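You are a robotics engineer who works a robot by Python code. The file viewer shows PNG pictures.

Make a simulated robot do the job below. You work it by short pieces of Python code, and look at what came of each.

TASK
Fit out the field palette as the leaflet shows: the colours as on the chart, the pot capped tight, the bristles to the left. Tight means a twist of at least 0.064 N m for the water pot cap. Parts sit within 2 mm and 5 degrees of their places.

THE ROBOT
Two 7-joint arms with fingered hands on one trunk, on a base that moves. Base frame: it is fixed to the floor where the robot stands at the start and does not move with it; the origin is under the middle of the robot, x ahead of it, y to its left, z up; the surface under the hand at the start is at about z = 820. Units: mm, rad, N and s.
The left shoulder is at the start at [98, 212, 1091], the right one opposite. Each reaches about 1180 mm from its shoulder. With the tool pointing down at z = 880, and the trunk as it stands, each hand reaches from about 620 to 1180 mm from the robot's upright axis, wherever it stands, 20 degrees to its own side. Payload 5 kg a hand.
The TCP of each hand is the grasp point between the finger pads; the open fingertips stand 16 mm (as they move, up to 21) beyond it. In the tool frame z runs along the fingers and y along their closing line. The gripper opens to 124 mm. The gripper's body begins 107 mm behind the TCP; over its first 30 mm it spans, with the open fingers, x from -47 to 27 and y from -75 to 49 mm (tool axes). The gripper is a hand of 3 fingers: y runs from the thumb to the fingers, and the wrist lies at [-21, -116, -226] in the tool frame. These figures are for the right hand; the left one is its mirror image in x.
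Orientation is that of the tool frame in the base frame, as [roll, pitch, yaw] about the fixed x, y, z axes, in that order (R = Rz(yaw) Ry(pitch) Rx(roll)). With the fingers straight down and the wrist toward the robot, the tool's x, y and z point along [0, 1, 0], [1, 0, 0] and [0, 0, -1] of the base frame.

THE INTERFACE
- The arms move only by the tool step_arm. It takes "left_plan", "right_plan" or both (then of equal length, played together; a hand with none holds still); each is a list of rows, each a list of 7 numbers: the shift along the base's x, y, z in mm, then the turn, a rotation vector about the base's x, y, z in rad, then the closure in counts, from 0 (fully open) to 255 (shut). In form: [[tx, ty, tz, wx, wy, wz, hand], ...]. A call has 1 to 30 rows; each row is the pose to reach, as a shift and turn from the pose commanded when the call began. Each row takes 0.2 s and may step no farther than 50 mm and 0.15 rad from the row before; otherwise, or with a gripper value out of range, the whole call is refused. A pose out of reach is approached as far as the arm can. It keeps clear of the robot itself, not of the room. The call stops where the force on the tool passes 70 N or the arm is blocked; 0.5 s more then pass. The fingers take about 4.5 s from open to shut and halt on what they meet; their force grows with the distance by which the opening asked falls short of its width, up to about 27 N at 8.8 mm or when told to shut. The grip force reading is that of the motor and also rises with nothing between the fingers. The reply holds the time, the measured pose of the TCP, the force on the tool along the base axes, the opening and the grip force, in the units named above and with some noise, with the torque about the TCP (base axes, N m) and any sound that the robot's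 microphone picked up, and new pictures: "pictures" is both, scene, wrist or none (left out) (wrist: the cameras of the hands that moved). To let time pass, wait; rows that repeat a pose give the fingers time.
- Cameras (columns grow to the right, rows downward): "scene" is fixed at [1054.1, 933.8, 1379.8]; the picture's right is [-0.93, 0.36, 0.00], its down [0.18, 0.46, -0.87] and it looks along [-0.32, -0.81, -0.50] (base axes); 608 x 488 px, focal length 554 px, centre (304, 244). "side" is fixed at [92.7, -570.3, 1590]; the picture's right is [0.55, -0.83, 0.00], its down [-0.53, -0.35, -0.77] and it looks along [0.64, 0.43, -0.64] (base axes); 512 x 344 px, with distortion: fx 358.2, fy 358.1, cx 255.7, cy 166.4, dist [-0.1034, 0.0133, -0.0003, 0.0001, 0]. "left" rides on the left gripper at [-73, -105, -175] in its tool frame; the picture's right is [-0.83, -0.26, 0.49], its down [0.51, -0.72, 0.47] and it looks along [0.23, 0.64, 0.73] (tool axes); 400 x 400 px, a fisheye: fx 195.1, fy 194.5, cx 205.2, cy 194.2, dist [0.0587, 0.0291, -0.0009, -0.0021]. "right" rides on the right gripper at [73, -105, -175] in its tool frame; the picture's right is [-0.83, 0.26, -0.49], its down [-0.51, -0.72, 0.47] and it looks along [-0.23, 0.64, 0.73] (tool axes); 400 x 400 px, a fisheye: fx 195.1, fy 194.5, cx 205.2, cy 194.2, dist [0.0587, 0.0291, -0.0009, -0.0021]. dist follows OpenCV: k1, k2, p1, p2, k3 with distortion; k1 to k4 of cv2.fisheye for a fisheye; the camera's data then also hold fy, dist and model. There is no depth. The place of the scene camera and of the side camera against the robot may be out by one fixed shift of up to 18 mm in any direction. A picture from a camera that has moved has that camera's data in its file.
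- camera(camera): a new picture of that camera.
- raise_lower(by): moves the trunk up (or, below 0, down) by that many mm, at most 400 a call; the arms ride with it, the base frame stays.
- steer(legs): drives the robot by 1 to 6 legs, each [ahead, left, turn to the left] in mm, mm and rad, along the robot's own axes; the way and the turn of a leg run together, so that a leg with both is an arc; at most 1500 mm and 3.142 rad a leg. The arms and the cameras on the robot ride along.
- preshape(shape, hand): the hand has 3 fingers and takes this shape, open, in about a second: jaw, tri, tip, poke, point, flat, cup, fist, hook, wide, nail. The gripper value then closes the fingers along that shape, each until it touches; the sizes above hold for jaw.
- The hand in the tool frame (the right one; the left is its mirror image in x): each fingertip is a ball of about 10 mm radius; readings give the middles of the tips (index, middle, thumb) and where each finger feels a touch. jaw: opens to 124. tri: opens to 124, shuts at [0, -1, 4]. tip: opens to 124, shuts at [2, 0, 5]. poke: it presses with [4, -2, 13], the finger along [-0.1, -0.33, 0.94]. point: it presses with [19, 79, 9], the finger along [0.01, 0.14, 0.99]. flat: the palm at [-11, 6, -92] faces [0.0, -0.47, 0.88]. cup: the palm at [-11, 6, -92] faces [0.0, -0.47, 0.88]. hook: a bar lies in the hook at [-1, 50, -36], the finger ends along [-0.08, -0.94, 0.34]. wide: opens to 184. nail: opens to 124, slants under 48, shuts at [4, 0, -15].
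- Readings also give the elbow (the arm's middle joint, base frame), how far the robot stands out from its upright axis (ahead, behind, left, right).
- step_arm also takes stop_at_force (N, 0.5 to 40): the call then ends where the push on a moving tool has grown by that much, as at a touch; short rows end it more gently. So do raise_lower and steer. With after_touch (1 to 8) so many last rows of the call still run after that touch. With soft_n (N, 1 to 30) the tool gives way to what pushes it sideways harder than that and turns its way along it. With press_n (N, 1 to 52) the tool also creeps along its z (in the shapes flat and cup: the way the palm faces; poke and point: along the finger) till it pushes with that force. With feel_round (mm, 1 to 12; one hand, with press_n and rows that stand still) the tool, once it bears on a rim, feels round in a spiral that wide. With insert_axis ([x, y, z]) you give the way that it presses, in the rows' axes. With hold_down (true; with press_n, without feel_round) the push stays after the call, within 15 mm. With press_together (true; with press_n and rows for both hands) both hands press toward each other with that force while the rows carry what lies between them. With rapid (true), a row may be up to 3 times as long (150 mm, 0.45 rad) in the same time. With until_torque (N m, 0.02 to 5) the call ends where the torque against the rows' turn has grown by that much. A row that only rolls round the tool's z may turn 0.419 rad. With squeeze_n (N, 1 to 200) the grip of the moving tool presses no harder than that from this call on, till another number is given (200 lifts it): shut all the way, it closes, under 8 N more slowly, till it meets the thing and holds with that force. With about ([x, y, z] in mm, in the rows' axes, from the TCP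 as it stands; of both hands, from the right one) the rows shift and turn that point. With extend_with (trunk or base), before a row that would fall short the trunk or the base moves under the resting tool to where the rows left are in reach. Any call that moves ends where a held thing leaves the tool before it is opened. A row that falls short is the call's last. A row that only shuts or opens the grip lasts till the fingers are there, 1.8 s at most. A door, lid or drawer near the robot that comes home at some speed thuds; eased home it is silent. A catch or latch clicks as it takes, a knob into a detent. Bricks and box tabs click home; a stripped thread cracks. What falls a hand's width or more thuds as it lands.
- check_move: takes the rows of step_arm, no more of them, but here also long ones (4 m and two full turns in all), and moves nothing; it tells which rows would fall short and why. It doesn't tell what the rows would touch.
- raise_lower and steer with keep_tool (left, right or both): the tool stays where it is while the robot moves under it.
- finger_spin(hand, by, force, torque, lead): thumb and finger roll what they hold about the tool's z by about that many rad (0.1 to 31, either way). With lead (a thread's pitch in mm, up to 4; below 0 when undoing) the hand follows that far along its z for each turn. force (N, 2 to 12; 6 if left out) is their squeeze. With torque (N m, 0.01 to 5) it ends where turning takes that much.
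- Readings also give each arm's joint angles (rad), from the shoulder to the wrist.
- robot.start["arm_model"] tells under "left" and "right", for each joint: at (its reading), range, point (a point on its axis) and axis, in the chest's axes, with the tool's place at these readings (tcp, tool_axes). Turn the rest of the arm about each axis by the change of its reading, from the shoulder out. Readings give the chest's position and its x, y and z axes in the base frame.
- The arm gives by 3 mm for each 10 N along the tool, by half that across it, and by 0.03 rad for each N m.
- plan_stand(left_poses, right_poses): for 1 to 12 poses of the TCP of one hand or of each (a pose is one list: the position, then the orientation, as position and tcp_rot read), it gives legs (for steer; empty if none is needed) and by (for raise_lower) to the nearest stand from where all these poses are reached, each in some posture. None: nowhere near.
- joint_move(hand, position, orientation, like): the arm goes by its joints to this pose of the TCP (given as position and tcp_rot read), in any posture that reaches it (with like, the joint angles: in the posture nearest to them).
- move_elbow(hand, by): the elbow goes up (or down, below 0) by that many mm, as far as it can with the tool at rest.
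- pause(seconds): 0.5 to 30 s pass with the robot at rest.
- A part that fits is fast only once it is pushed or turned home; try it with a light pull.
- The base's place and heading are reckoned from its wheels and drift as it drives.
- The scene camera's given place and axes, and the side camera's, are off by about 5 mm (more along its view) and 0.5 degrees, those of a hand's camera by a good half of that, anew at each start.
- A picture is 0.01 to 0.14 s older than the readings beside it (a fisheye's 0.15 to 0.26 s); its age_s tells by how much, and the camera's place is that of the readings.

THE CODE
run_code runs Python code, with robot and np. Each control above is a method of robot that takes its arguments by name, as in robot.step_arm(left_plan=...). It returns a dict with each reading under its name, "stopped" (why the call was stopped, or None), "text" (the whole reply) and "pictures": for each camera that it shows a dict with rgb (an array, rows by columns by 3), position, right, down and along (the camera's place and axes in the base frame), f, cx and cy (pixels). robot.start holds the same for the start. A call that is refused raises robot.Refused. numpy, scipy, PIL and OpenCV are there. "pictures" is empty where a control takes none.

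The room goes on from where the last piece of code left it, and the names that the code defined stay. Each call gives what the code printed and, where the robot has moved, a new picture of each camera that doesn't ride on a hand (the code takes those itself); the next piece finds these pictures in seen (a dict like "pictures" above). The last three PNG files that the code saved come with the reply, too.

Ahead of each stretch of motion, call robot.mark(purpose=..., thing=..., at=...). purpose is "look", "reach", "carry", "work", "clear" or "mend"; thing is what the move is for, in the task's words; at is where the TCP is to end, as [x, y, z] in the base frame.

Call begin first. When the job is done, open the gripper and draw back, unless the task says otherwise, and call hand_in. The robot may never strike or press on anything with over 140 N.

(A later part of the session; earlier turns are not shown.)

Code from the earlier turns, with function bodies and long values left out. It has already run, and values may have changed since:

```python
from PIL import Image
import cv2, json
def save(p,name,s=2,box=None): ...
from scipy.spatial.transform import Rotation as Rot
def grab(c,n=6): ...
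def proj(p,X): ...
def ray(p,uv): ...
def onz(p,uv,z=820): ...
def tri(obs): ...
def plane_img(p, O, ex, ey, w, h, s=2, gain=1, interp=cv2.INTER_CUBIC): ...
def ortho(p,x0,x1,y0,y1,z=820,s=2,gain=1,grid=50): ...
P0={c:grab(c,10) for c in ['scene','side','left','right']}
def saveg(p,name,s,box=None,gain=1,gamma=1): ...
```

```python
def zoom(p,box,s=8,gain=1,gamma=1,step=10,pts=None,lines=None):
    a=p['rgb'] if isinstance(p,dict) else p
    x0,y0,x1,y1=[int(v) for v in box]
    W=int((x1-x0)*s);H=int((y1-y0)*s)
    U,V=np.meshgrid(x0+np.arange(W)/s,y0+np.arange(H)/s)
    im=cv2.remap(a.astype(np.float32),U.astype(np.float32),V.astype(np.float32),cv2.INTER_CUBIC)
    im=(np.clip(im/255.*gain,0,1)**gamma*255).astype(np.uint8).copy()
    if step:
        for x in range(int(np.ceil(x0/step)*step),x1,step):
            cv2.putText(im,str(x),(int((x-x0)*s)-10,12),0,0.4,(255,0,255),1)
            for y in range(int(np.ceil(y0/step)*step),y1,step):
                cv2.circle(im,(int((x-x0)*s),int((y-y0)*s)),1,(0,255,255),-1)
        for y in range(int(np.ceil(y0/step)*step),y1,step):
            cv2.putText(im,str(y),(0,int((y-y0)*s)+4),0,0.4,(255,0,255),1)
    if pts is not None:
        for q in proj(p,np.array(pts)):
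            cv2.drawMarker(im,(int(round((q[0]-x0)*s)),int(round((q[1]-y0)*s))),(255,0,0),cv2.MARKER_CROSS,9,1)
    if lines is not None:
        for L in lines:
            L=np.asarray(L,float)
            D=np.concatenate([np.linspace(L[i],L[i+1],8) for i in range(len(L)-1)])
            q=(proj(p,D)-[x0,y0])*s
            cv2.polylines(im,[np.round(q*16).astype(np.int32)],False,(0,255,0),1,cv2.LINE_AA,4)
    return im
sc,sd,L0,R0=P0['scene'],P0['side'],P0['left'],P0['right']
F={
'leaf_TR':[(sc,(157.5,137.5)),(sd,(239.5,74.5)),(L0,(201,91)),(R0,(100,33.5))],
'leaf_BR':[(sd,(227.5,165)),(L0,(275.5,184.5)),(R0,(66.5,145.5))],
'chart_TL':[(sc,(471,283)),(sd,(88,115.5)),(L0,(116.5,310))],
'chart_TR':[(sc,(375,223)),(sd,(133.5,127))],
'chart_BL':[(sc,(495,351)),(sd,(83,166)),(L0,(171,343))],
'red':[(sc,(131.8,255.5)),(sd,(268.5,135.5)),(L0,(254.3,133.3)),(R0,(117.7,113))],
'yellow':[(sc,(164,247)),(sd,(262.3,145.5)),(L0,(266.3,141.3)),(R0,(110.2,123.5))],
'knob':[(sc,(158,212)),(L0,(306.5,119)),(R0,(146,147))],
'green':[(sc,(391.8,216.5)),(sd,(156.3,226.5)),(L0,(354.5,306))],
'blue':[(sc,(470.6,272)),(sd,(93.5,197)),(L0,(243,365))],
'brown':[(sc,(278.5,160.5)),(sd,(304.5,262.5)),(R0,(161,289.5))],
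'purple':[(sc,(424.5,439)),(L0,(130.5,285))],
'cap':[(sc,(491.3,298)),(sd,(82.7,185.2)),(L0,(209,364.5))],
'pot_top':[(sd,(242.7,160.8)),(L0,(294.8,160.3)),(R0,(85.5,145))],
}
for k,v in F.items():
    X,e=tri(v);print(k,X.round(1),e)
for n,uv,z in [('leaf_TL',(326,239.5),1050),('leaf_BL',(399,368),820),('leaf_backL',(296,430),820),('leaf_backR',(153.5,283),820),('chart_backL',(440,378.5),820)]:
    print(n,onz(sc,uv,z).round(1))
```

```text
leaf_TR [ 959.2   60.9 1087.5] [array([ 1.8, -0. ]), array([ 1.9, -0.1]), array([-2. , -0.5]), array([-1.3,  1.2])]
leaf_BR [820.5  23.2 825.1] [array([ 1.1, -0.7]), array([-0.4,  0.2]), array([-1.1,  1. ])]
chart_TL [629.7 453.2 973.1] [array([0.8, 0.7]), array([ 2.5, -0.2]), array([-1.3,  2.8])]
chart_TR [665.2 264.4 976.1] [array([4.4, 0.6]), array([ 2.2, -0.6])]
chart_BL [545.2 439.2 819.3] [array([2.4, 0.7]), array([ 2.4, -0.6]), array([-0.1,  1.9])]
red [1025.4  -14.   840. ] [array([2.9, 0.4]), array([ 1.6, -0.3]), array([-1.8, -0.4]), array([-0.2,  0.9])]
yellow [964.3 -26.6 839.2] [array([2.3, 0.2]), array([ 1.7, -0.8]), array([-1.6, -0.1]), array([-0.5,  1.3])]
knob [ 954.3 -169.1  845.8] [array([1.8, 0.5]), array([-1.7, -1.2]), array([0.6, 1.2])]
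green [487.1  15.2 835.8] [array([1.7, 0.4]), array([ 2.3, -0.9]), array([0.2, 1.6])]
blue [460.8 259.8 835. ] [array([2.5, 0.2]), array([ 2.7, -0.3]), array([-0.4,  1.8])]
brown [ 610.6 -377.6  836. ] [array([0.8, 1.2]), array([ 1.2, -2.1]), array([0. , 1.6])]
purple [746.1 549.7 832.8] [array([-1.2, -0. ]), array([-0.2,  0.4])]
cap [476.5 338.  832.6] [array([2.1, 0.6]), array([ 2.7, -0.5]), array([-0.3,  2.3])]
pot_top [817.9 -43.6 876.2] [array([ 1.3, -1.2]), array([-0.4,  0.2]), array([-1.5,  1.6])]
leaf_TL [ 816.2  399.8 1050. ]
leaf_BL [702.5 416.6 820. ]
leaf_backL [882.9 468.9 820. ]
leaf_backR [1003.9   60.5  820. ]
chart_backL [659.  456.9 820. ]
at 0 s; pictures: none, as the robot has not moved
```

```python
def tile(ims,n):
    h=max(i.shape[0] for i in ims);w=max(i.shape[1] for i in ims)
    R=int(np.ceil(len(ims)/n));out=np.zeros((R*h,n*w,3),np.uint8)
    for k,i in enumerate(ims): out[(k//n)*h:(k//n)*h+i.shape[0],(k%n)*w:(k%n)*w+i.shape[1]]=i
    return out
def show(a,name): Image.fromarray(a).save(name)
ims=[]
for k in ['yellow','red','brown','green','blue','purple']:
    X,_=tri(F[k])
    for p,g in [(sc,1),(L0,1.7),(R0,1.7),(sd,1)]:
        ims.append(ortho(p,X[0]-35,X[0]+35,X[1]-35,X[1]+35,X[2],4,g,grid=0))
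show(tile(ims[:12],4),'a.png');show(tile(ims[12:],4),'b.png')
show(tile([ortho(L0,510,790,-200,140,838,2.5,2),ortho(R0,510,790,-200,140,838,2.5,2),ortho(sd,510,790,-200,140,838,2.5,1.2),ortho(sc,510,790,-200,140,838,2.5,1.2)],2),'c.png')
```

```text
at 0 s; pictures: a.png, b.png, c.png
```

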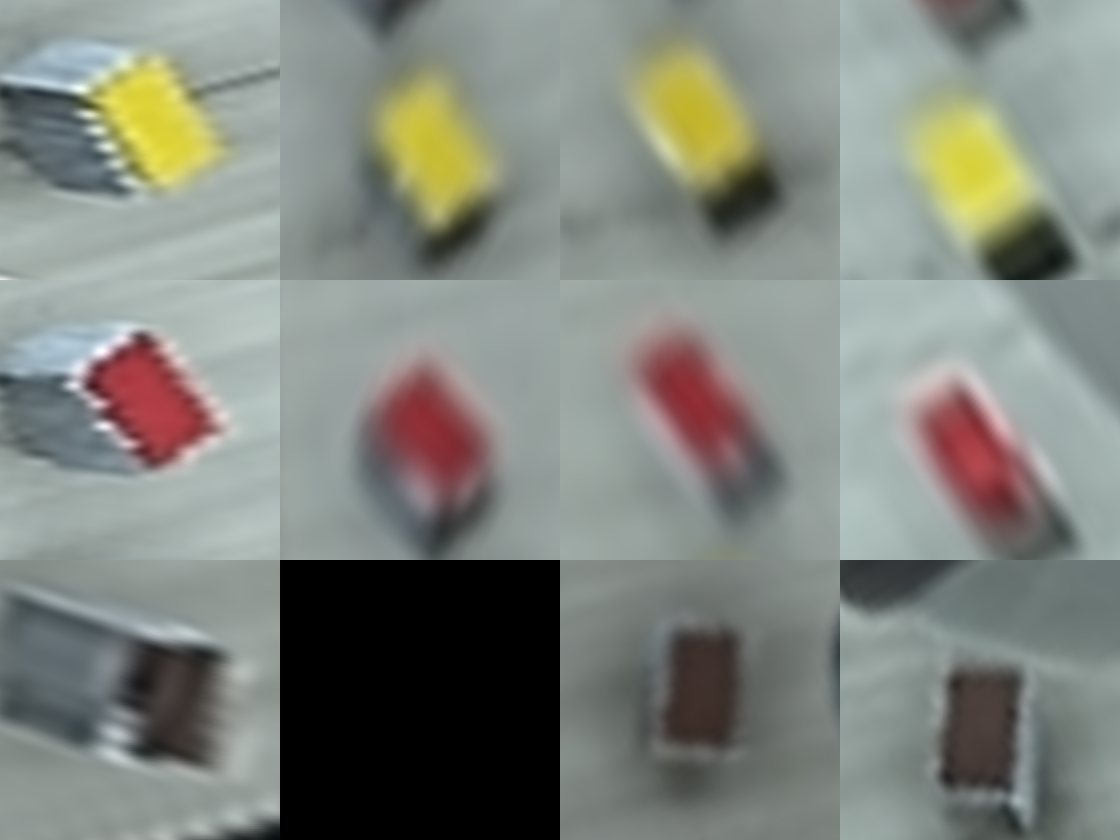

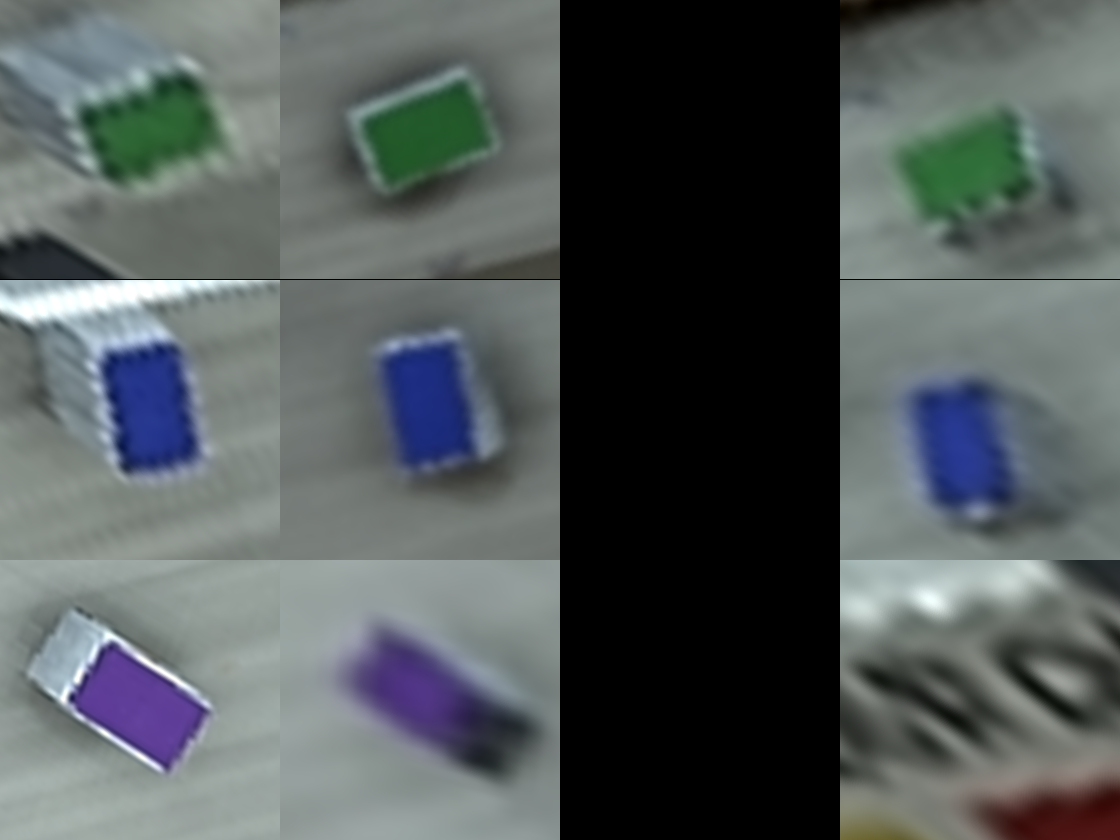

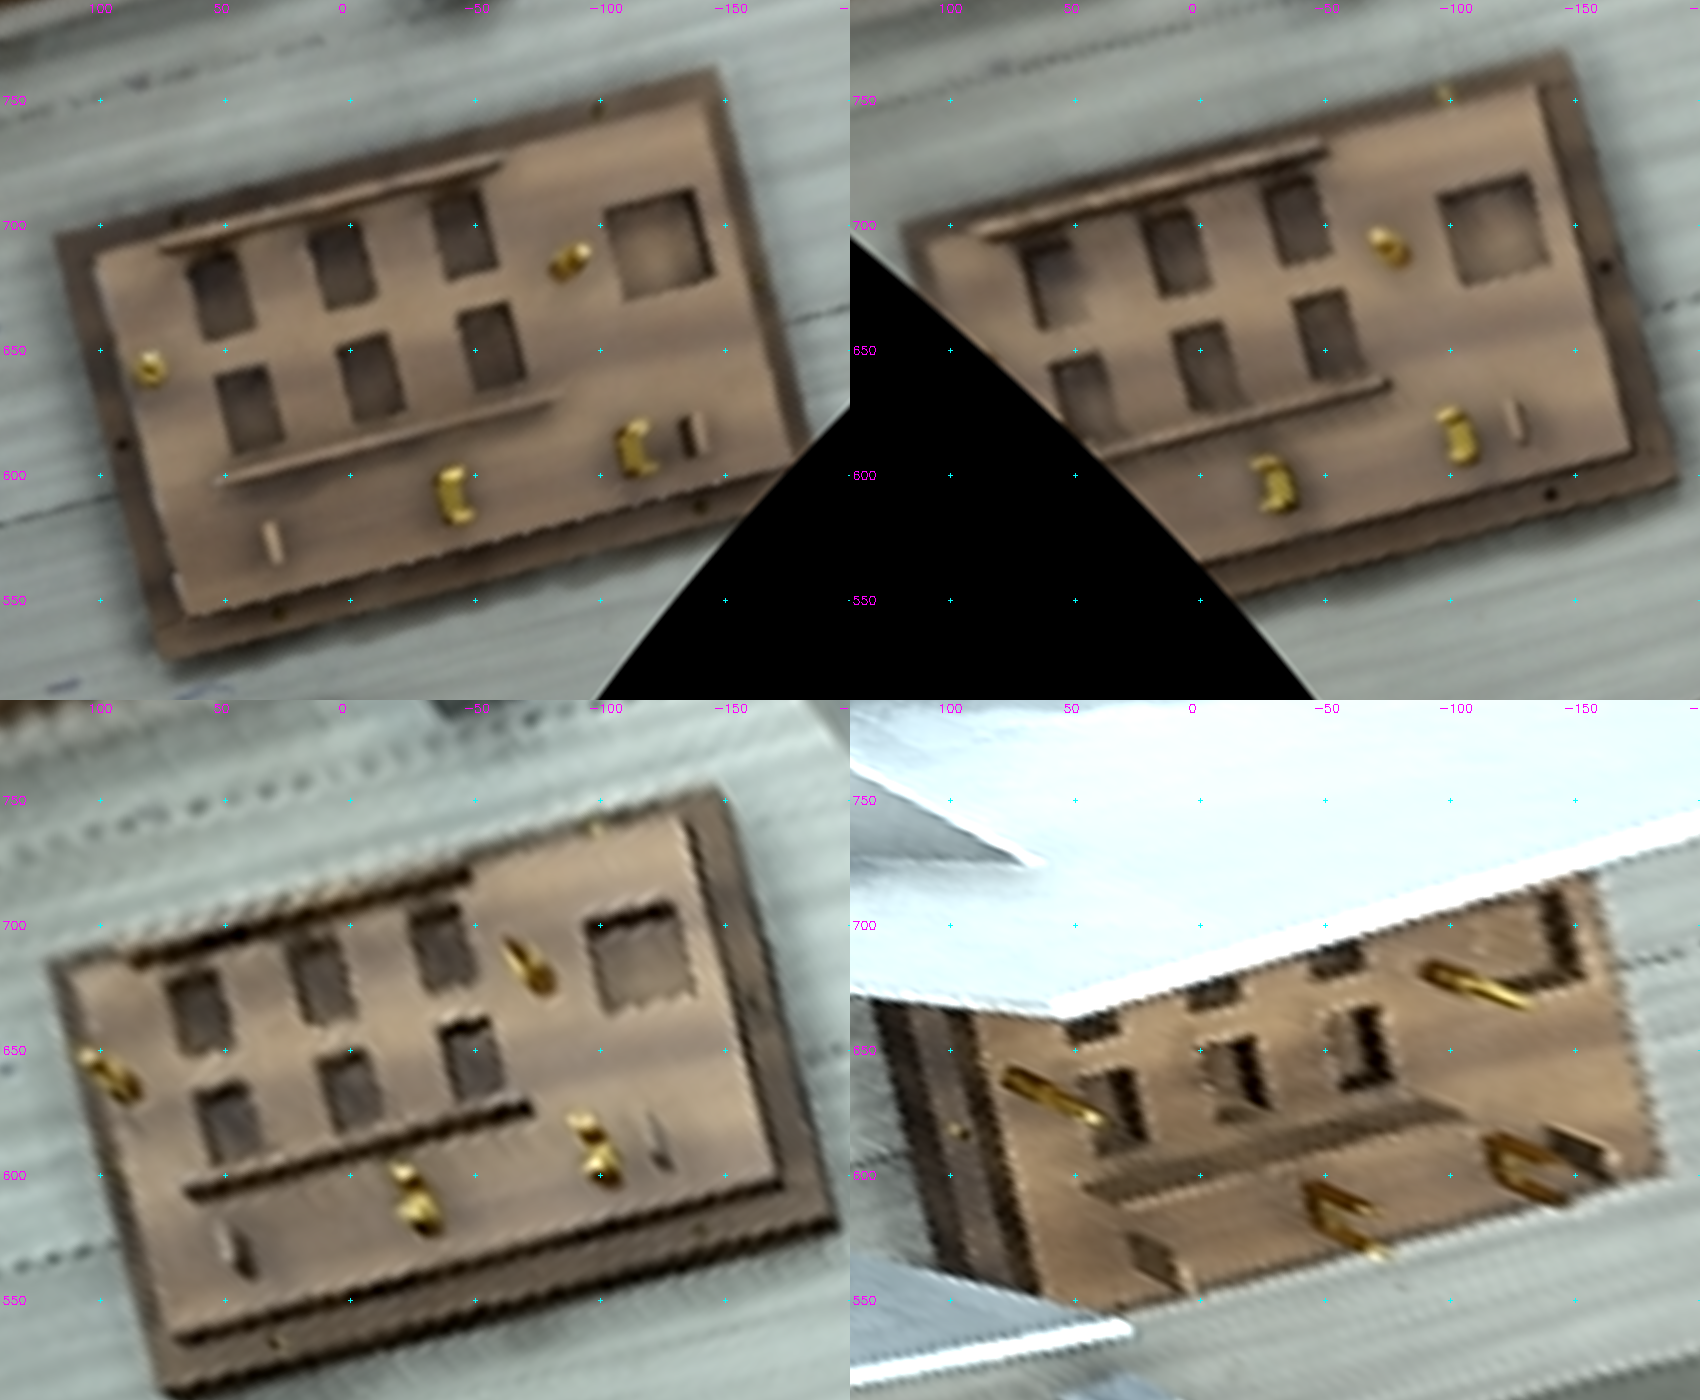

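```python
def Rdown(phi_deg,tilt=0,roll=0):
    # tilt: about tool x ; roll: about tool y
    a=np.radians(phi_deg)
    R=np.array([[-np.sin(a),np.cos(a),0],[np.cos(a),np.sin(a),0],[0,0,-1.]])
    return R@Rot.from_euler('x',np.radians(tilt)).as_matrix()@Rot.from_euler('y',np.radians(roll)).as_matrix()
def rpy2R(r): return Rot.from_euler('xyz',r).as_matrix()
def R2rpy(R): return Rot.from_matrix(R).as_euler('xyz')
st=robot.start
CMD={h:[np.array(st[h+'_position'],float),rpy2R(st[h+'_tcp_rot']),0.] for h in ['left','right']}
def row(h,p,R,g=None):
    p0,Rc,g0=CMD[h]
    return [float(v) for v in list(np.asarray(p,float)-p0)+list(Rot.from_matrix(R@Rc.T).as_rotvec())+[g0 if g is None else g]]
def chk(h,poses):
    r=robot.check_move(**{h+'_plan':[row(h,p,R) for p,R in poses]})
    return r
r=chk('right',[([964,-27,950],Rdown(123)),([964,-27,837],Rdown(123))]);print(r)
for n,h,p,phi in [('red','right',(1025,-14),126),('brown','right',(611,-378),87),('pk11','right',(673,53),104),('pk21','right',(627,42),104),('green','right',(487,15),21),('green','left',(487,15),21),('green','left',(487,15),-159),('blue','left',(461,260),-80),('purple','left',(746,550),-35),('pk23','left',(652,-54),-76),('cap','left',(476,338),-80),('pot','right',(818,-44),104),('brush','right',(765,-335),14),('clip','right',(602,-72),14),('knob','right',(954,-169),7),('knob','right',(954,-169),97),('lid','right',(663,-3),104),('lid','right',(663,-3),14)]:
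    r=chk(h,[([*p,950],Rdown(phi)),([*p,845],Rdown(phi))]);print(n,h,phi,r['text'])
```

```text
{'stopped': None, 'text': 'right hand would fall short: row 1, 2 (row 1: joint 7 at its end (1 is at the shoulder); short by 314.0 mm and 1.449 rad; the last pose is in reach with the trunk moved by -150.0 mm; with extend_with the robot looks for a place from which the rows are in reach)\nright fingertips at the last pose, as now bent (base frame): [[918.0, 28.0, 833.0], [938.0, 42.0, 832.0], [1003.0, -87.0, 835.0]]', 'right hand would fall short': 'row 1, 2 (row 1: joint 7 at its end (1 is at the shoulder); short by 314.0 mm and 1.449 rad; the last pose is in reach with the trunk moved by -150.0 mm; with extend_with the robot looks for a place from which the rows are in reach)', 'right fingertips at the last pose, as now bent (base frame)': [[918.0, 28.0, 833.0], [938.0, 42.0, 832.0], [1003.0, -87.0, 835.0]], 'pictures': {}}
red right 126 right hand would fall short: row 1, 2 (row 1: joint 7 at its end (1 is at the shoulder); short by 357.0 mm and 1.518 rad; no clear posture reaches the last pose from here; it does with the base 200.0 mm ahead and 0.0 to the left; with extend_with the robot looks for a place from which the rows are in reach)
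right fingertips at the last pose, as now bent (base frame): [[976.0, 38.0, 841.0], [995.0, 54.0, 840.0], [1067.0, -72.0, 843.0]]
brown right 87 right hand would fall short: row 1, 2 (row 1: joint 7 at its end (1 is at the shoulder); short by 102.0 mm and 0.908 rad; another posture of the arm reaches the last pose; with extend_with the robot looks for a place from which the rows are in reach)
right fingertips at the last pose, as now bent (base frame): [[605.0, -307.0, 841.0], [631.0, -307.0, 840.0], [607.0, -450.0, 843.0]]
pk11 right 104 right hand would fall short: row 1, 2 (row 1: joint 7 at its end (1 is at the shoulder); short by 188.0 mm and 0.82 rad; another posture of the arm reaches the last pose; with extend_with the robot looks for a place from which the rows are in reach)
right fingertips at the last pose, as now bent (base frame): [[647.0, 120.0, 841.0], [671.0, 127.0, 840.0], [690.0, -17.0, 843.0]]
pk21 right 104 right hand would fall short: row 1, 2 (row 1: joint 7 at its end (1 is at the shoulder); short by 174.0 mm and 0.785 rad; another posture of the arm reaches the last pose; with extend_with the robot looks for a place from which the rows are in reach)
right fingertips at the last pose, as now bent (base frame): [[601.0, 109.0, 841.0], [625.0, 116.0, 840.0], [644.0, -28.0, 843.0]]
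green right 21 right hand would fall short: row 1, 2 (row 1: joint 4 at its end (1 is at the shoulder); short by 91.0 mm and 0.07 rad; the last pose is in reach with the trunk moved by 100.0 mm; with extend_with the robot looks for a place from which the rows are in reach)
right fingertips at the last pose, as now bent (base frame): [[550.0, 49.0, 841.0], [560.0, 26.0, 840.0], [420.0, -11.0, 843.0]]
green left 21 left hand would fall short: row 2 (row 2: joint 4 at its end (1 is at the shoulder); short by 70.0 mm and 0.0 rad; the last pose is in reach with the trunk moved by 50.0 mm; with extend_with the robot looks for a place from which the rows are in reach)
left fingertips at the last pose, as now bent (base frame): [[557.0, 32.0, 840.0], [548.0, 55.0, 839.0], [420.0, -11.0, 842.0]]
green left -159 every row is in reach
left fingertips at the last pose, as now bent (base frame): [[418.0, -2.0, 840.0], [427.0, -26.0, 839.0], [554.0, 41.0, 842.0]]
blue left -80 every row is in reach
left fingertips at the last pose, as now bent (base frame): [[465.0, 188.0, 840.0], [489.0, 193.0, 839.0], [449.0, 331.0, 842.0]]
purple left -35 every row is in reach
left fingertips at the last pose, as now bent (base frame): [[799.0, 502.0, 840.0], [814.0, 522.0, 839.0], [687.0, 591.0, 842.0]]
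pk23 left -76 every row is in reach
left fingertips at the last pose, as now bent (base frame): [[661.0, -125.0, 840.0], [685.0, -119.0, 839.0], [635.0, 16.0, 842.0]]
cap left -80 every row is in reach
left fingertips at the last pose, as now bent (base frame): [[480.0, 266.0, 840.0], [504.0, 271.0, 839.0], [464.0, 409.0, 842.0]]
pot right 104 right hand would fall short: row 1, 2 (row 1: joint 7 at its end (1 is at the shoulder); short by 211.0 mm and 1.03 rad; another posture of the arm reaches the last pose; with extend_with the robot looks for a place from which the rows are in reach)
right fingertips at the last pose, as now bent (base frame): [[792.0, 23.0, 841.0], [816.0, 30.0, 840.0], [835.0, -114.0, 843.0]]
brush right 14 every row is in reach
right fingertips at the last pose, as now bent (base frame): [[831.0, -309.0, 841.0], [838.0, -333.0, 840.0], [695.0, -352.0, 843.0]]
clip right 14 every row is in reach
right fingertips at the last pose, as now bent (base frame): [[668.0, -46.0, 841.0], [675.0, -70.0, 840.0], [532.0, -89.0, 843.0]]
knob right 7 every row is in reach
right fingertips at the last pose, as now bent (base frame): [[1023.0, -151.0, 841.0], [1027.0, -176.0, 840.0], [882.0, -178.0, 843.0]]
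knob right 97 right hand would fall short: row 1, 2 (row 1: joint 7 at its end (1 is at the shoulder); short by 242.0 mm and 1.065 rad; another posture of the arm reaches the last pose; with extend_with the robot looks for a place from which the rows are in reach)
right fingertips at the last pose, as now bent (base frame): [[936.0, -100.0, 841.0], [961.0, -96.0, 840.0], [962.0, -240.0, 843.0]]
lid right 104 right hand would fall short: row 1, 2 (row 1: joint 7 at its end (1 is at the shoulder); short by 175.0 mm and 0.873 rad; another posture of the arm reaches the last pose; with extend_with the robot looks for a place from which the rows are in reach)
right fingertips at the last pose, as now bent (base frame): [[637.0, 64.0, 841.0], [661.0, 71.0, 840.0], [680.0, -73.0, 843.0]]
lid right 14 every row is in reach
right fingertips at the last pose, as now bent (base frame): [[729.0, 23.0, 841.0], [736.0, -1.0, 840.0], [593.0, -20.0, 843.0]]
at 0 s; pictures: scene, side
```

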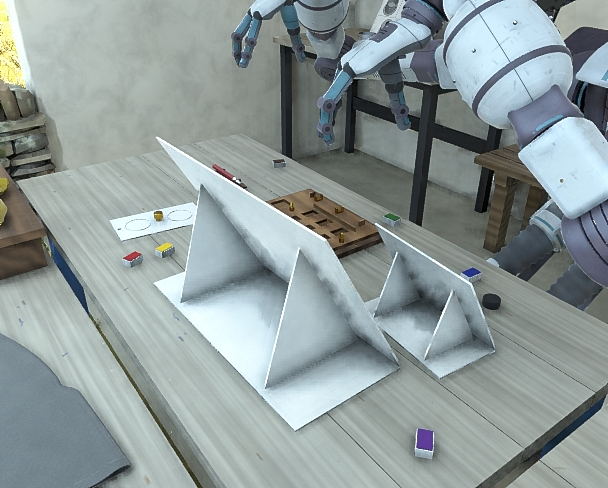

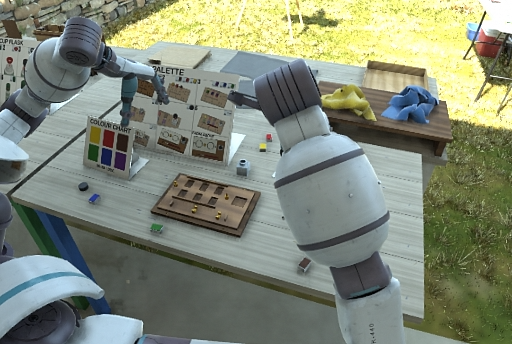

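```python
from scipy.optimize import least_squares
AM=robot.start['arm_model']
CH=[np.array(st['chest position']),np.array(st['chest axes']).T]
def fk(h,q,ch=None,full=False):
    ch=ch or CH;m=AM[h];R=np.eye(3);t=np.zeros(3);pts=[]
    for i in range(7):
        a=np.array(m['axis'][i]);a=a/np.linalg.norm(a);p=np.array(m['point'][i])
        pts.append(R@p+t)
        Ri=Rot.from_rotvec(a*(q[i]-m['at'][i])).as_matrix()
        t=t+R@(p-Ri@p);R=R@Ri
    P=ch[0]+ch[1]@(R@np.array(m['tcp'])+t);Rt=ch[1]@R@np.array(m['tool_axes']).T
    if full: return P,Rt,np.array([ch[0]+ch[1]@p for p in pts])
    return P,Rt
for h in ['left','right']:
    P,R,pts=fk(h,st[h+'_joint angles'],full=True);print(P.round(1),R.round(3),pts.round(0),np.linalg.norm(np.diff(pts,axis=0),axis=1).round(0),(pts-P)@R)
def ik(h,p,R,q0,ch=None,w=0.5):
    rg=np.array(AM[h]['range']);q0=np.clip(q0,rg[:,0]+1e-3,rg[:,1]-1e-3)
    def f(q):
        P,Rt=fk(h,q,ch)
        return np.r_[P-p,300*Rot.from_matrix(Rt@R.T).as_rotvec(),w*(q-q0)]
    s=least_squares(f,q0,bounds=(rg[:,0],rg[:,1]))
    return s.x,np.linalg.norm(s.fun[:6])
qf=np.array(st['right_joint angles']);qf[4]+=np.pi;qf[5]*=-1;qf[6]+=np.pi
print(fk('right',qf))
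for n,p,phi in [('yellow',(964,-27,840),123),('red',(1025,-14,840),126),('pk11',(673,53,860),104),('brown',(611,-378,840),87),('brush',(765,-335,850),14),('clip',(602,-72,855),14),('knob',(954,-169,845),7),('lid',(663,-3,880),104)]:
    for roll in [0,-10,-20,-30]:
        q,e=ik('right',np.array(p,float),Rdown(phi,0,roll),qf)
        print(n,roll,Rdown(phi,0,roll)[:,2].round(2),q.round(2),round(e,1),fk('right',q,full=True)[2][3].round(0))
        if e<1: break
```

```text
[ 640.2  144.1 1088. ] [[-0.001  1.    -0.002]
 [ 1.     0.001  0.   ]
 [ 0.    -0.002 -1.   ]] [[  98.  126. 1091.]
 [  98.  210. 1091.]
 [ 201.  308. 1072.]
 [ 465.  516. 1050.]
 [ 507.  410. 1140.]
 [ 525.  165. 1314.]
 [ 558.  165. 1270.]] [ 84. 143. 337. 146. 300.  55.] [[ -17.22690695 -542.5405194    -1.53920519]
 [  66.57307965 -542.47974577   -1.52873172]
 [ 163.80221677 -438.60423575   17.12059828]
 [ 372.25920195 -174.80439331   38.51814318]
 [ 265.97704891 -133.19744884  -52.18416748]
 [  21.31077757 -115.83749567 -225.50371962]
 [  21.30514948  -82.73829493 -181.53374653]]
[ 641.8 -330.9 1107.5] [[ 0.001  1.     0.001]
 [ 1.    -0.001 -0.002]
 [-0.002  0.001 -1.   ]] [[  98. -129. 1091.]
 [  98. -213. 1091.]
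 [ 163. -339. 1067.]
 [ 341. -623. 1035.]
 [ 419. -551. 1135.]
 [ 526. -352. 1333.]
 [ 559. -352. 1289.]] [ 84. 144. 337. 146. 300.  55.] [[ 201.16293136 -544.30263401   16.04931496]
 [ 117.46306087 -544.24995651   16.19189752]
 [  -7.90936854 -478.71324463   40.46127794]
 [-291.77347715 -300.35867953   72.95388676]
 [-220.31295481 -222.78894287  -27.70732452]
 [ -21.31337224 -115.86942887 -225.50232436]
 [ -21.38911745  -82.7438749  -181.58291595]]
(array([ 641.82935138, -330.88961279, 1107.51972166]), array([[ 6.89494837e-04,  1.00004298e+00,  7.88131273e-04],
       [ 9.99998072e-01, -6.81677131e-04, -1.89596266e-03],
       [-1.89210373e-03,  7.89344833e-04, -1.00004148e+00]]))
yellow 0 [ 0.  0. -1.] [ 2.12 -0.05 -0.76  0.16  1.36 -1.8  -1.9 ] 23.3 [ 575. -163. 1079.]
yellow -10 [ 0.15  0.09 -0.98] [ 2.03  0.02 -0.66  0.36  1.33 -1.76 -1.9 ] 0.0 [ 575. -201. 1040.]
red 0 [ 0.  0. -1.] [ 2.15 -0.05 -1.09  0.16  1.66 -1.69 -1.96] 74.7 [ 574. -159. 1082.]
red -10 [ 0.14  0.1  -0.98] [ 2.13 -0.03 -0.93  0.16  1.57 -1.64 -2.05] 48.0 [ 575. -168. 1080.]
red -20 [ 0.28  0.2  -0.94] [ 2.11 -0.03 -0.72  0.16  1.43 -1.59 -2.16] 22.6 [ 576. -177. 1075.]
red -30 [ 0.4   0.29 -0.87] [ 2.04  0.01 -0.56  0.26  1.36 -1.56 -2.23] 0.1 [ 575. -200. 1047.]
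pk11 0 [ 0.  0. -1.] [ 1.62  0.37 -0.79  1.75  1.5  -1.65 -0.65] 0.0 [ 493. -361.  863.]
brown 0 [ 0.  0. -1.] [ 1.07  0.93 -0.07  1.89  1.69 -1.79 -0.93] 0.0 [ 254. -596.  847.]
brush 0 [ 0.  0. -1.] [ 1.46  1.05 -0.65  1.92  1.06 -1.32  0.41] 0.0 [ 307. -617.  937.]
clip 0 [ 0.  0. -1.] [ 1.56  0.72 -0.89  2.39  0.78 -1.75  1.01] 0.0 [ 413. -509.  884.]
knob 0 [ 0.  0. -1.] [ 1.77  0.55 -0.89  1.42  0.79 -1.36  0.52] 0.0 [ 491. -439.  934.]
lid 0 [ 0.  0. -1.] [ 1.6   0.45 -0.71  1.82  1.56 -1.7  -0.66] 0.0 [ 478. -399.  865.]
at 0 s; pictures: none, as the robot has not moved
```

```python
def pose6(p,R): return [float(v) for v in list(p)+list(R2rpy(R))]
for roll in [0,-10,-15,-20,-25,-30,-35]:
    r=robot.plan_stand(right_poses=[pose6((1025,-14,838),Rdown(126,0,roll)),pose6((1015,-20,900),Rdown(126,0,roll)),pose6((673,53,855),Rdown(104,0,roll))])
    print(roll,r['text'])
for roll in [0,-10,-15,-20,-25,-30]:
    r=robot.plan_stand(right_poses=[pose6((964,-27,838),Rdown(123,0,roll)),pose6((673,53,855),Rdown(104,0,roll))])
    print('y',roll,r['text'])
saveg(sd,'a.png',3)
saveg(sc,'b.png',2.5)
```

```text
0 legs: [[300.0, 0.0, 0.0]]
by: 0.0
-10 legs: [[225.0, 0.0, 0.0]]
by: -100.0
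-15 legs: [[225.0, 0.0, 0.0]]
by: 0.0
-20 legs: [[225.0, -75.0, 0.0]]
by: 0.0
-25 legs: [[225.0, -75.0, 0.0]]
by: 0.0
-30 legs: [[150.0, 0.0, 0.0]]
by: -200.0
-35 legs: [[150.0, -75.0, 0.0]]
by: -100.0
y 0 legs: [[225.0, 0.0, 0.0]]
by: 0.0
y -10 legs: [[225.0, 0.0, 0.0]]
by: 0.0
y -15 legs: [[150.0, 0.0, 0.0]]
by: -100.0
y -20 legs: [[150.0, 0.0, 0.0]]
by: 0.0
y -25 legs: [[150.0, 0.0, 0.0]]
by: 0.0
y -30 legs: [[150.0, 0.0, 0.0]]
by: 0.0
at 0 s; pictures: scene, side, a.png, b.png
```

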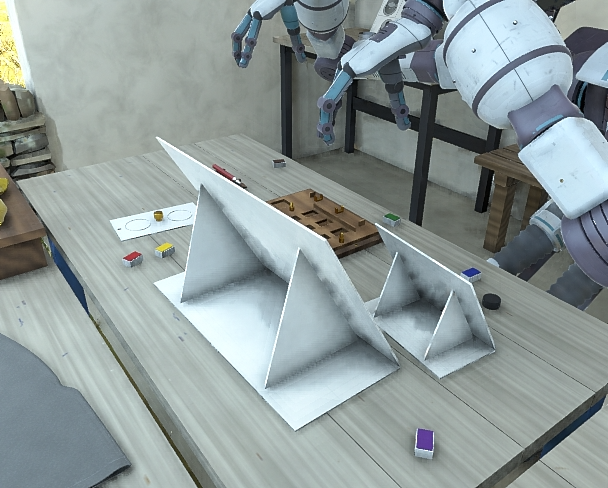

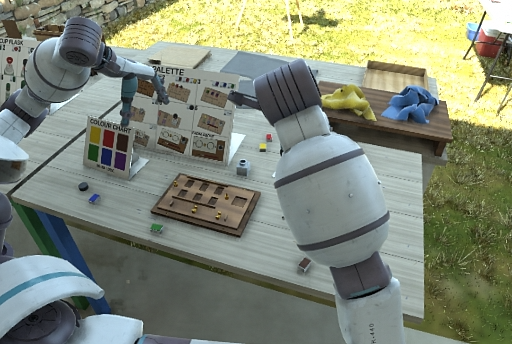

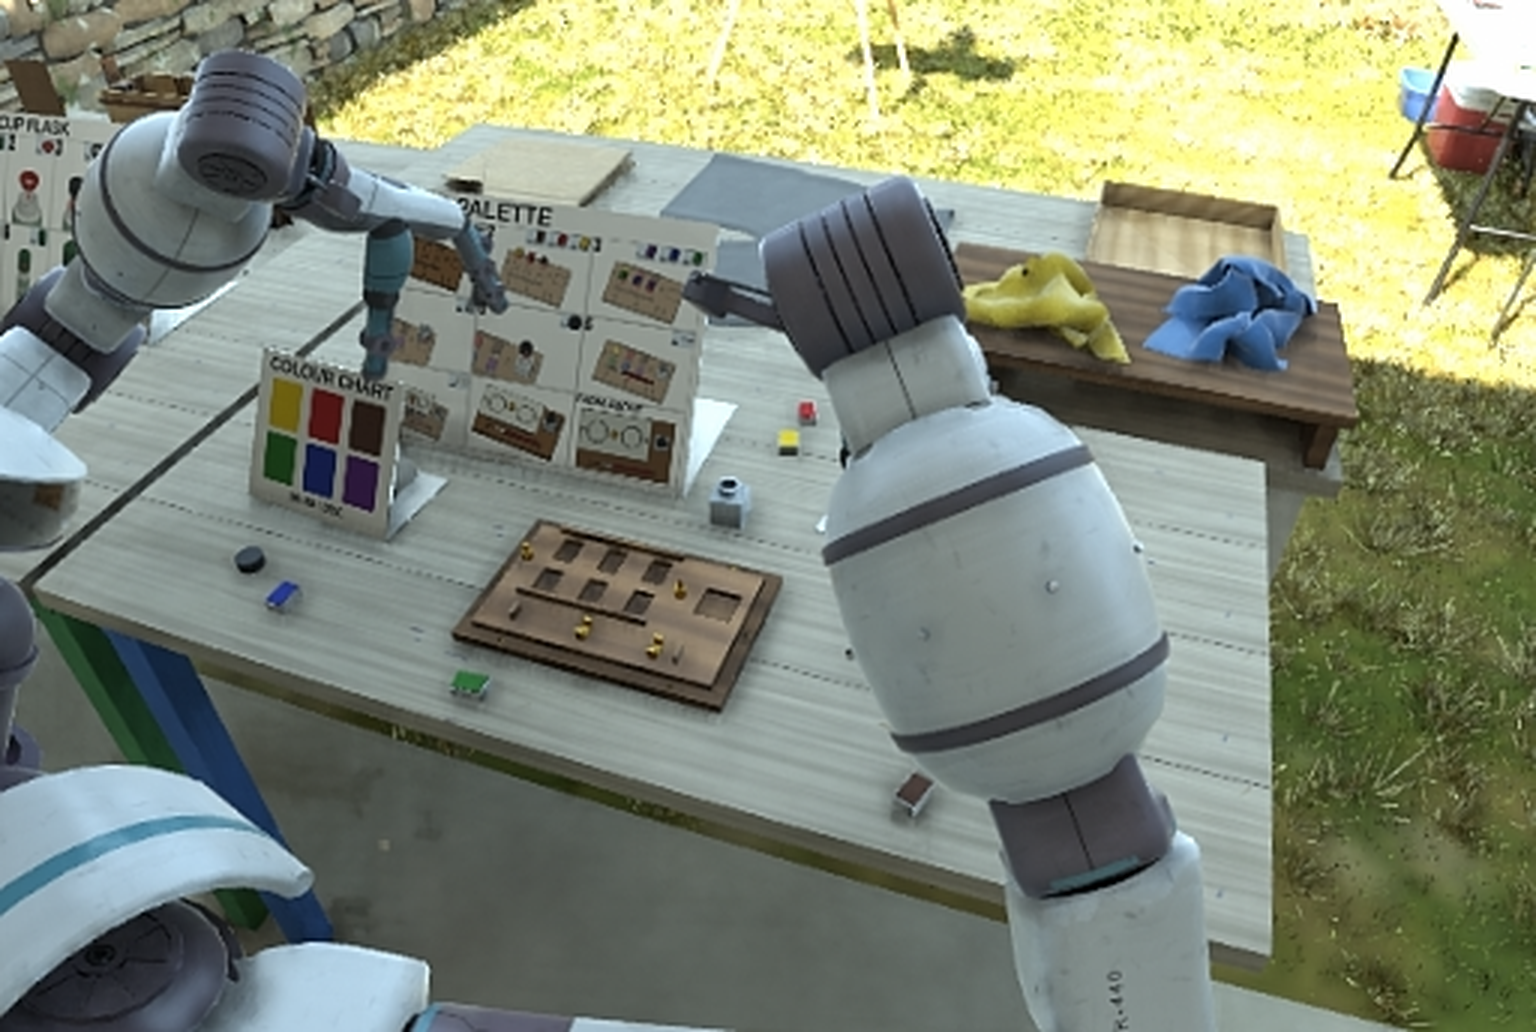

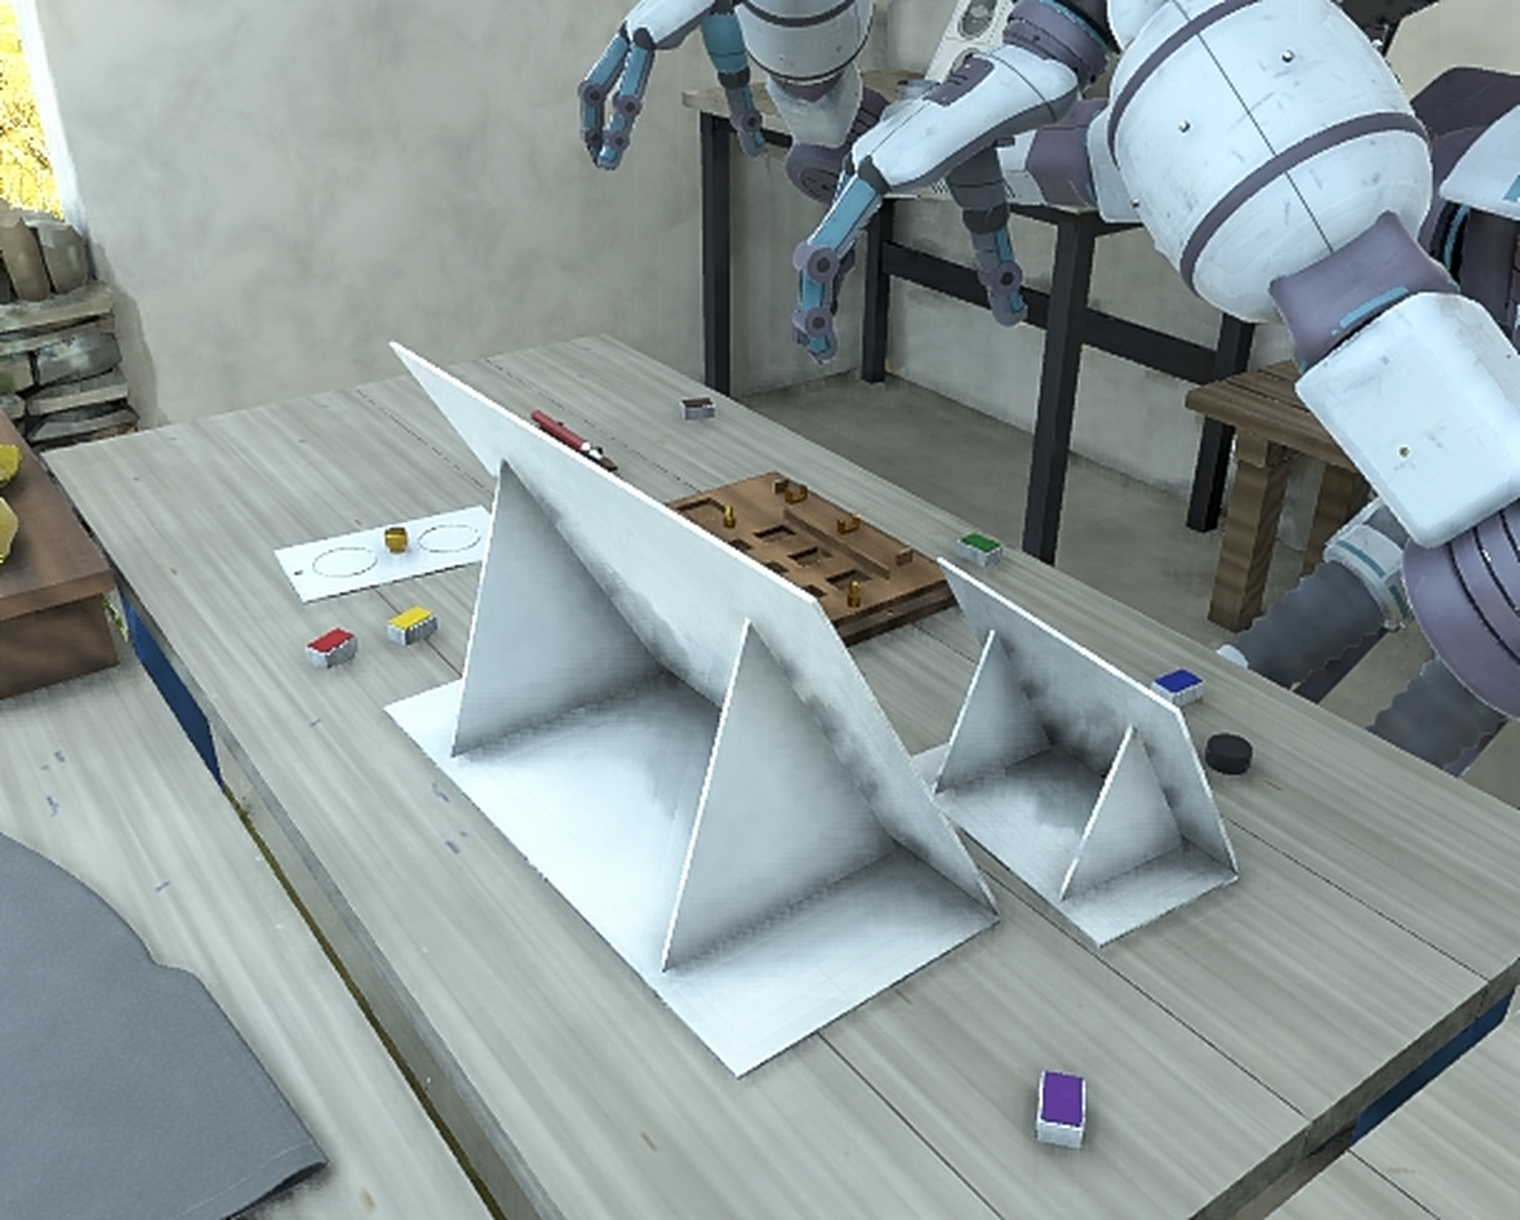

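```python
from scipy.special import erf
from scipy.spatial import ConvexHull
def softpoly(uv,U,V,sig):
    uv=np.asarray(uv);n=len(uv)
    area=np.sum(uv[:,0]*np.roll(uv[:,1],-1)-uv[:,1]*np.roll(uv[:,0],-1))
    sg=1 if area>0 else -1
    e=np.roll(uv,-1,0)-uv;l=np.linalg.norm(e,axis=1)+1e-9
    D=sg*(e[:,0,None]*(V[None]-uv[:,1,None])-e[:,1,None]*(U[None]-uv[:,0,None]))/l[:,None]
    C=lambda d:0.5*(1+erf(d/(sig*1.4142)))
    if n==4:
        c=C(D);return np.clip(c[0]+c[2]-1,0,1)*np.clip(c[1]+c[3]-1,0,1)
    return C(D.min(0))
BOXF=[([0,1,3,2],(-1,0,0)),([4,5,7,6],(1,0,0)),([0,1,5,4],(0,-1,0)),([2,3,7,6],(0,1,0)),([0,2,6,4],(0,0,-1)),([1,3,7,5],(0,0,1))]
def boxv(c,R,l,w,z0,z1):
    v=np.array([[x*l/2,y*w/2,z] for x in(-1,1) for y in (-1,1) for z in (z0,z1)])
    return np.asarray(c)+v@R.T
def boxlines(c,R,l,w,z0,z1):
    v=boxv(c,R,l,w,z0,z1)
    return [v[[0,2,6,4,0]],v[[1,3,7,5,1]]]+[v[[i,i+1]] for i in (0,2,4,6)]
def Rz(d): return Rot.from_euler('z',np.radians(d)).as_matrix()
def box_layers(p,c,R,l,w,z0,z1,U,V,sig):
    v=boxv(c,R,l,w,z0,z1);uv=proj(p,v);out=[]
    for idx,n in BOXF:
        if (R@np.array(n))@(p['position']-v[idx].mean(0))>0: out.append(softpoly(uv[idx],U,V,sig))
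        else: out.append(np.zeros_like(U,dtype=float))
    return out
def region(p,pts,m=3):
    uv=proj(p,pts);H,W=p['rgb'].shape[:2]
    M=np.zeros((H,W),np.uint8);cv2.fillConvexPoly(M,np.round(uv[ConvexHull(uv).vertices]).astype(np.int32),1)
    M=cv2.dilate(M,cv2.getStructuringElement(cv2.MORPH_ELLIPSE,(2*m+1,2*m+1)))
    if 'mask' in p: M=M*(p['mask']==0)
    V,U=np.nonzero(M);return U.astype(float),V.astype(float),p['rgb'][V,U].astype(float)
def lin_res(layers,U,V,I,grad=(),ret=False,quad=True):
    u=(U-U.mean())/U.std();v=(V-V.mean())/V.std()
    bg=np.clip(1-np.sum(layers,0),0,1)
    A=list(layers)+[bg,bg*u,bg*v]+([bg*u*u,bg*u*v,bg*v*v] if quad else [])
    for i in grad: A+= [layers[i]*u,layers[i]*v]
    A=np.array(A).T
    I0=I.mean(0)
    c=np.linalg.solve(A.T@A+0.02*np.eye(A.shape[1]),A.T@(I-I0))
    if ret: return A@c+I0,c+I0
    return (A@c+I0-I).ravel()
def pan_layers(p,c,R,d,U,V,sig):
    l,w,h,ins,hp=d
    B=box_layers(p,c,R,l,w,0,h,U,V,sig)
    Pn=box_layers(p,c,R,l-2*ins,w-2*ins,h,h+hp,U,V,sig)
    a=np.clip(np.sum(Pn,0),0,1)
    B[5]=np.clip(B[5]-a,0,1)
    return B+[a]
def show_fit(p,U,V,pred,s=8,gain=1):
    x0,x1,y0,y1=int(U.min())-2,int(U.max())+3,int(V.min())-2,int(V.max())+3
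    a=p['rgb'].astype(float).copy();b=a.copy();b[V.astype(int),U.astype(int)]=pred
    f=lambda z:cv2.resize(np.clip(z[max(y0,0):y1,max(x0,0):x1]*gain,0,255).astype(np.uint8),None,fx=s,fy=s,interpolation=cv2.INTER_NEAREST)
    return np.hstack([f(a),f(b)])
ims=[]
for k,p,yaw,g in [('purple',sc,55,1),('blue',sc,10,1),('red',sc,36,1),('yellow',sc,33,1),('green',sc,111,1),('green',L0,111,2),('blue',L0,10,2)]:
    uv=[o[1] for o in F[k] if o[0] is p][0];c0=onz(p,uv,836);c0[2]=820
    U,V,I=region(p,boxv(c0,Rz(yaw),33,21,0,16),3)
    def lay(x): return pan_layers(p,[x[0],x[1],820],Rz(x[2]),x[3:8],U,V,x[8])
    x0=np.array([c0[0],c0[1],yaw,33,21,15,1.5,0.6,0.5])
    s=least_squares(lambda x:np.r_[lin_res(lay(x),U,V,I),(x-x0)*[0,0,0,5,5,5,30,30,50]],x0,diff_step=None,x_scale=[1,1,1,1,1,1,.3,.3,.1])
    print(k,s.x.round(2),np.std(s.fun).round(1))
    ims.append(show_fit(p,U,V,lin_res(lay(s.x),U,V,I,ret=True)[0],8,g))
show(tile(ims,3),'a.png')
print('feet',onz(L0,(348,380),0),onz(L0,(348,380),100),onz(L0,(383,358),100),onz(R0,(36,360),100))
print('other leaflet',onz(sd,(52,112),820),onz(sd,(75,103),820),onz(L0,(85,325),820))
```

```text
purple [7.4552e+02 5.5112e+02 5.5400e+01 3.1270e+01 2.1470e+01 1.2600e+01
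 1.1200e+00 2.5900e+00 2.3000e-01] 11.9
blue [4.6284e+02 2.5634e+02 1.1620e+01 3.1960e+01 2.1170e+01 1.3140e+01
 9.7000e-01 1.1000e+00 3.2000e-01] 26.3
red [ 1.02995e+03 -2.26000e+01  3.57000e+01  3.09200e+01  2.06100e+01
  1.49600e+01  5.10000e-01  1.53000e+00  3.60000e-01] 15.7
yellow [ 9.6806e+02 -3.7590e+01  2.7640e+01  3.0390e+01  2.3870e+01  1.3660e+01
  1.1800e+00  7.6000e-01  0.0000e+00] 17.1
green [4.8701e+02 7.6400e+00 1.1081e+02 3.5120e+01 2.4450e+01 1.2900e+01
 7.1000e-01 1.0000e-01 3.3000e-01] 11.3
green [4.8894e+02 1.3780e+01 1.1123e+02 3.1660e+01 2.0400e+01 1.3700e+01
 4.6000e-01 1.1100e+00 6.8000e-01] 3.6
blue [464.84 258.09  10.72  32.04  22.26  13.4    1.08   0.98   0.61] 4.7
feet [60.11316373 95.50771629  0.        ] [ 97.68533693  93.76577262 100.        ] [122.084968   -97.42587288 100.        ] [ 125.90995954 -122.22676123  100.        ]
other leaflet [686.46759292 880.58073355 820.        ] [789.92184442 859.46832221 820.        ] [668.71037408 855.017553   820.        ]
at 0 s; pictures: a.png
```

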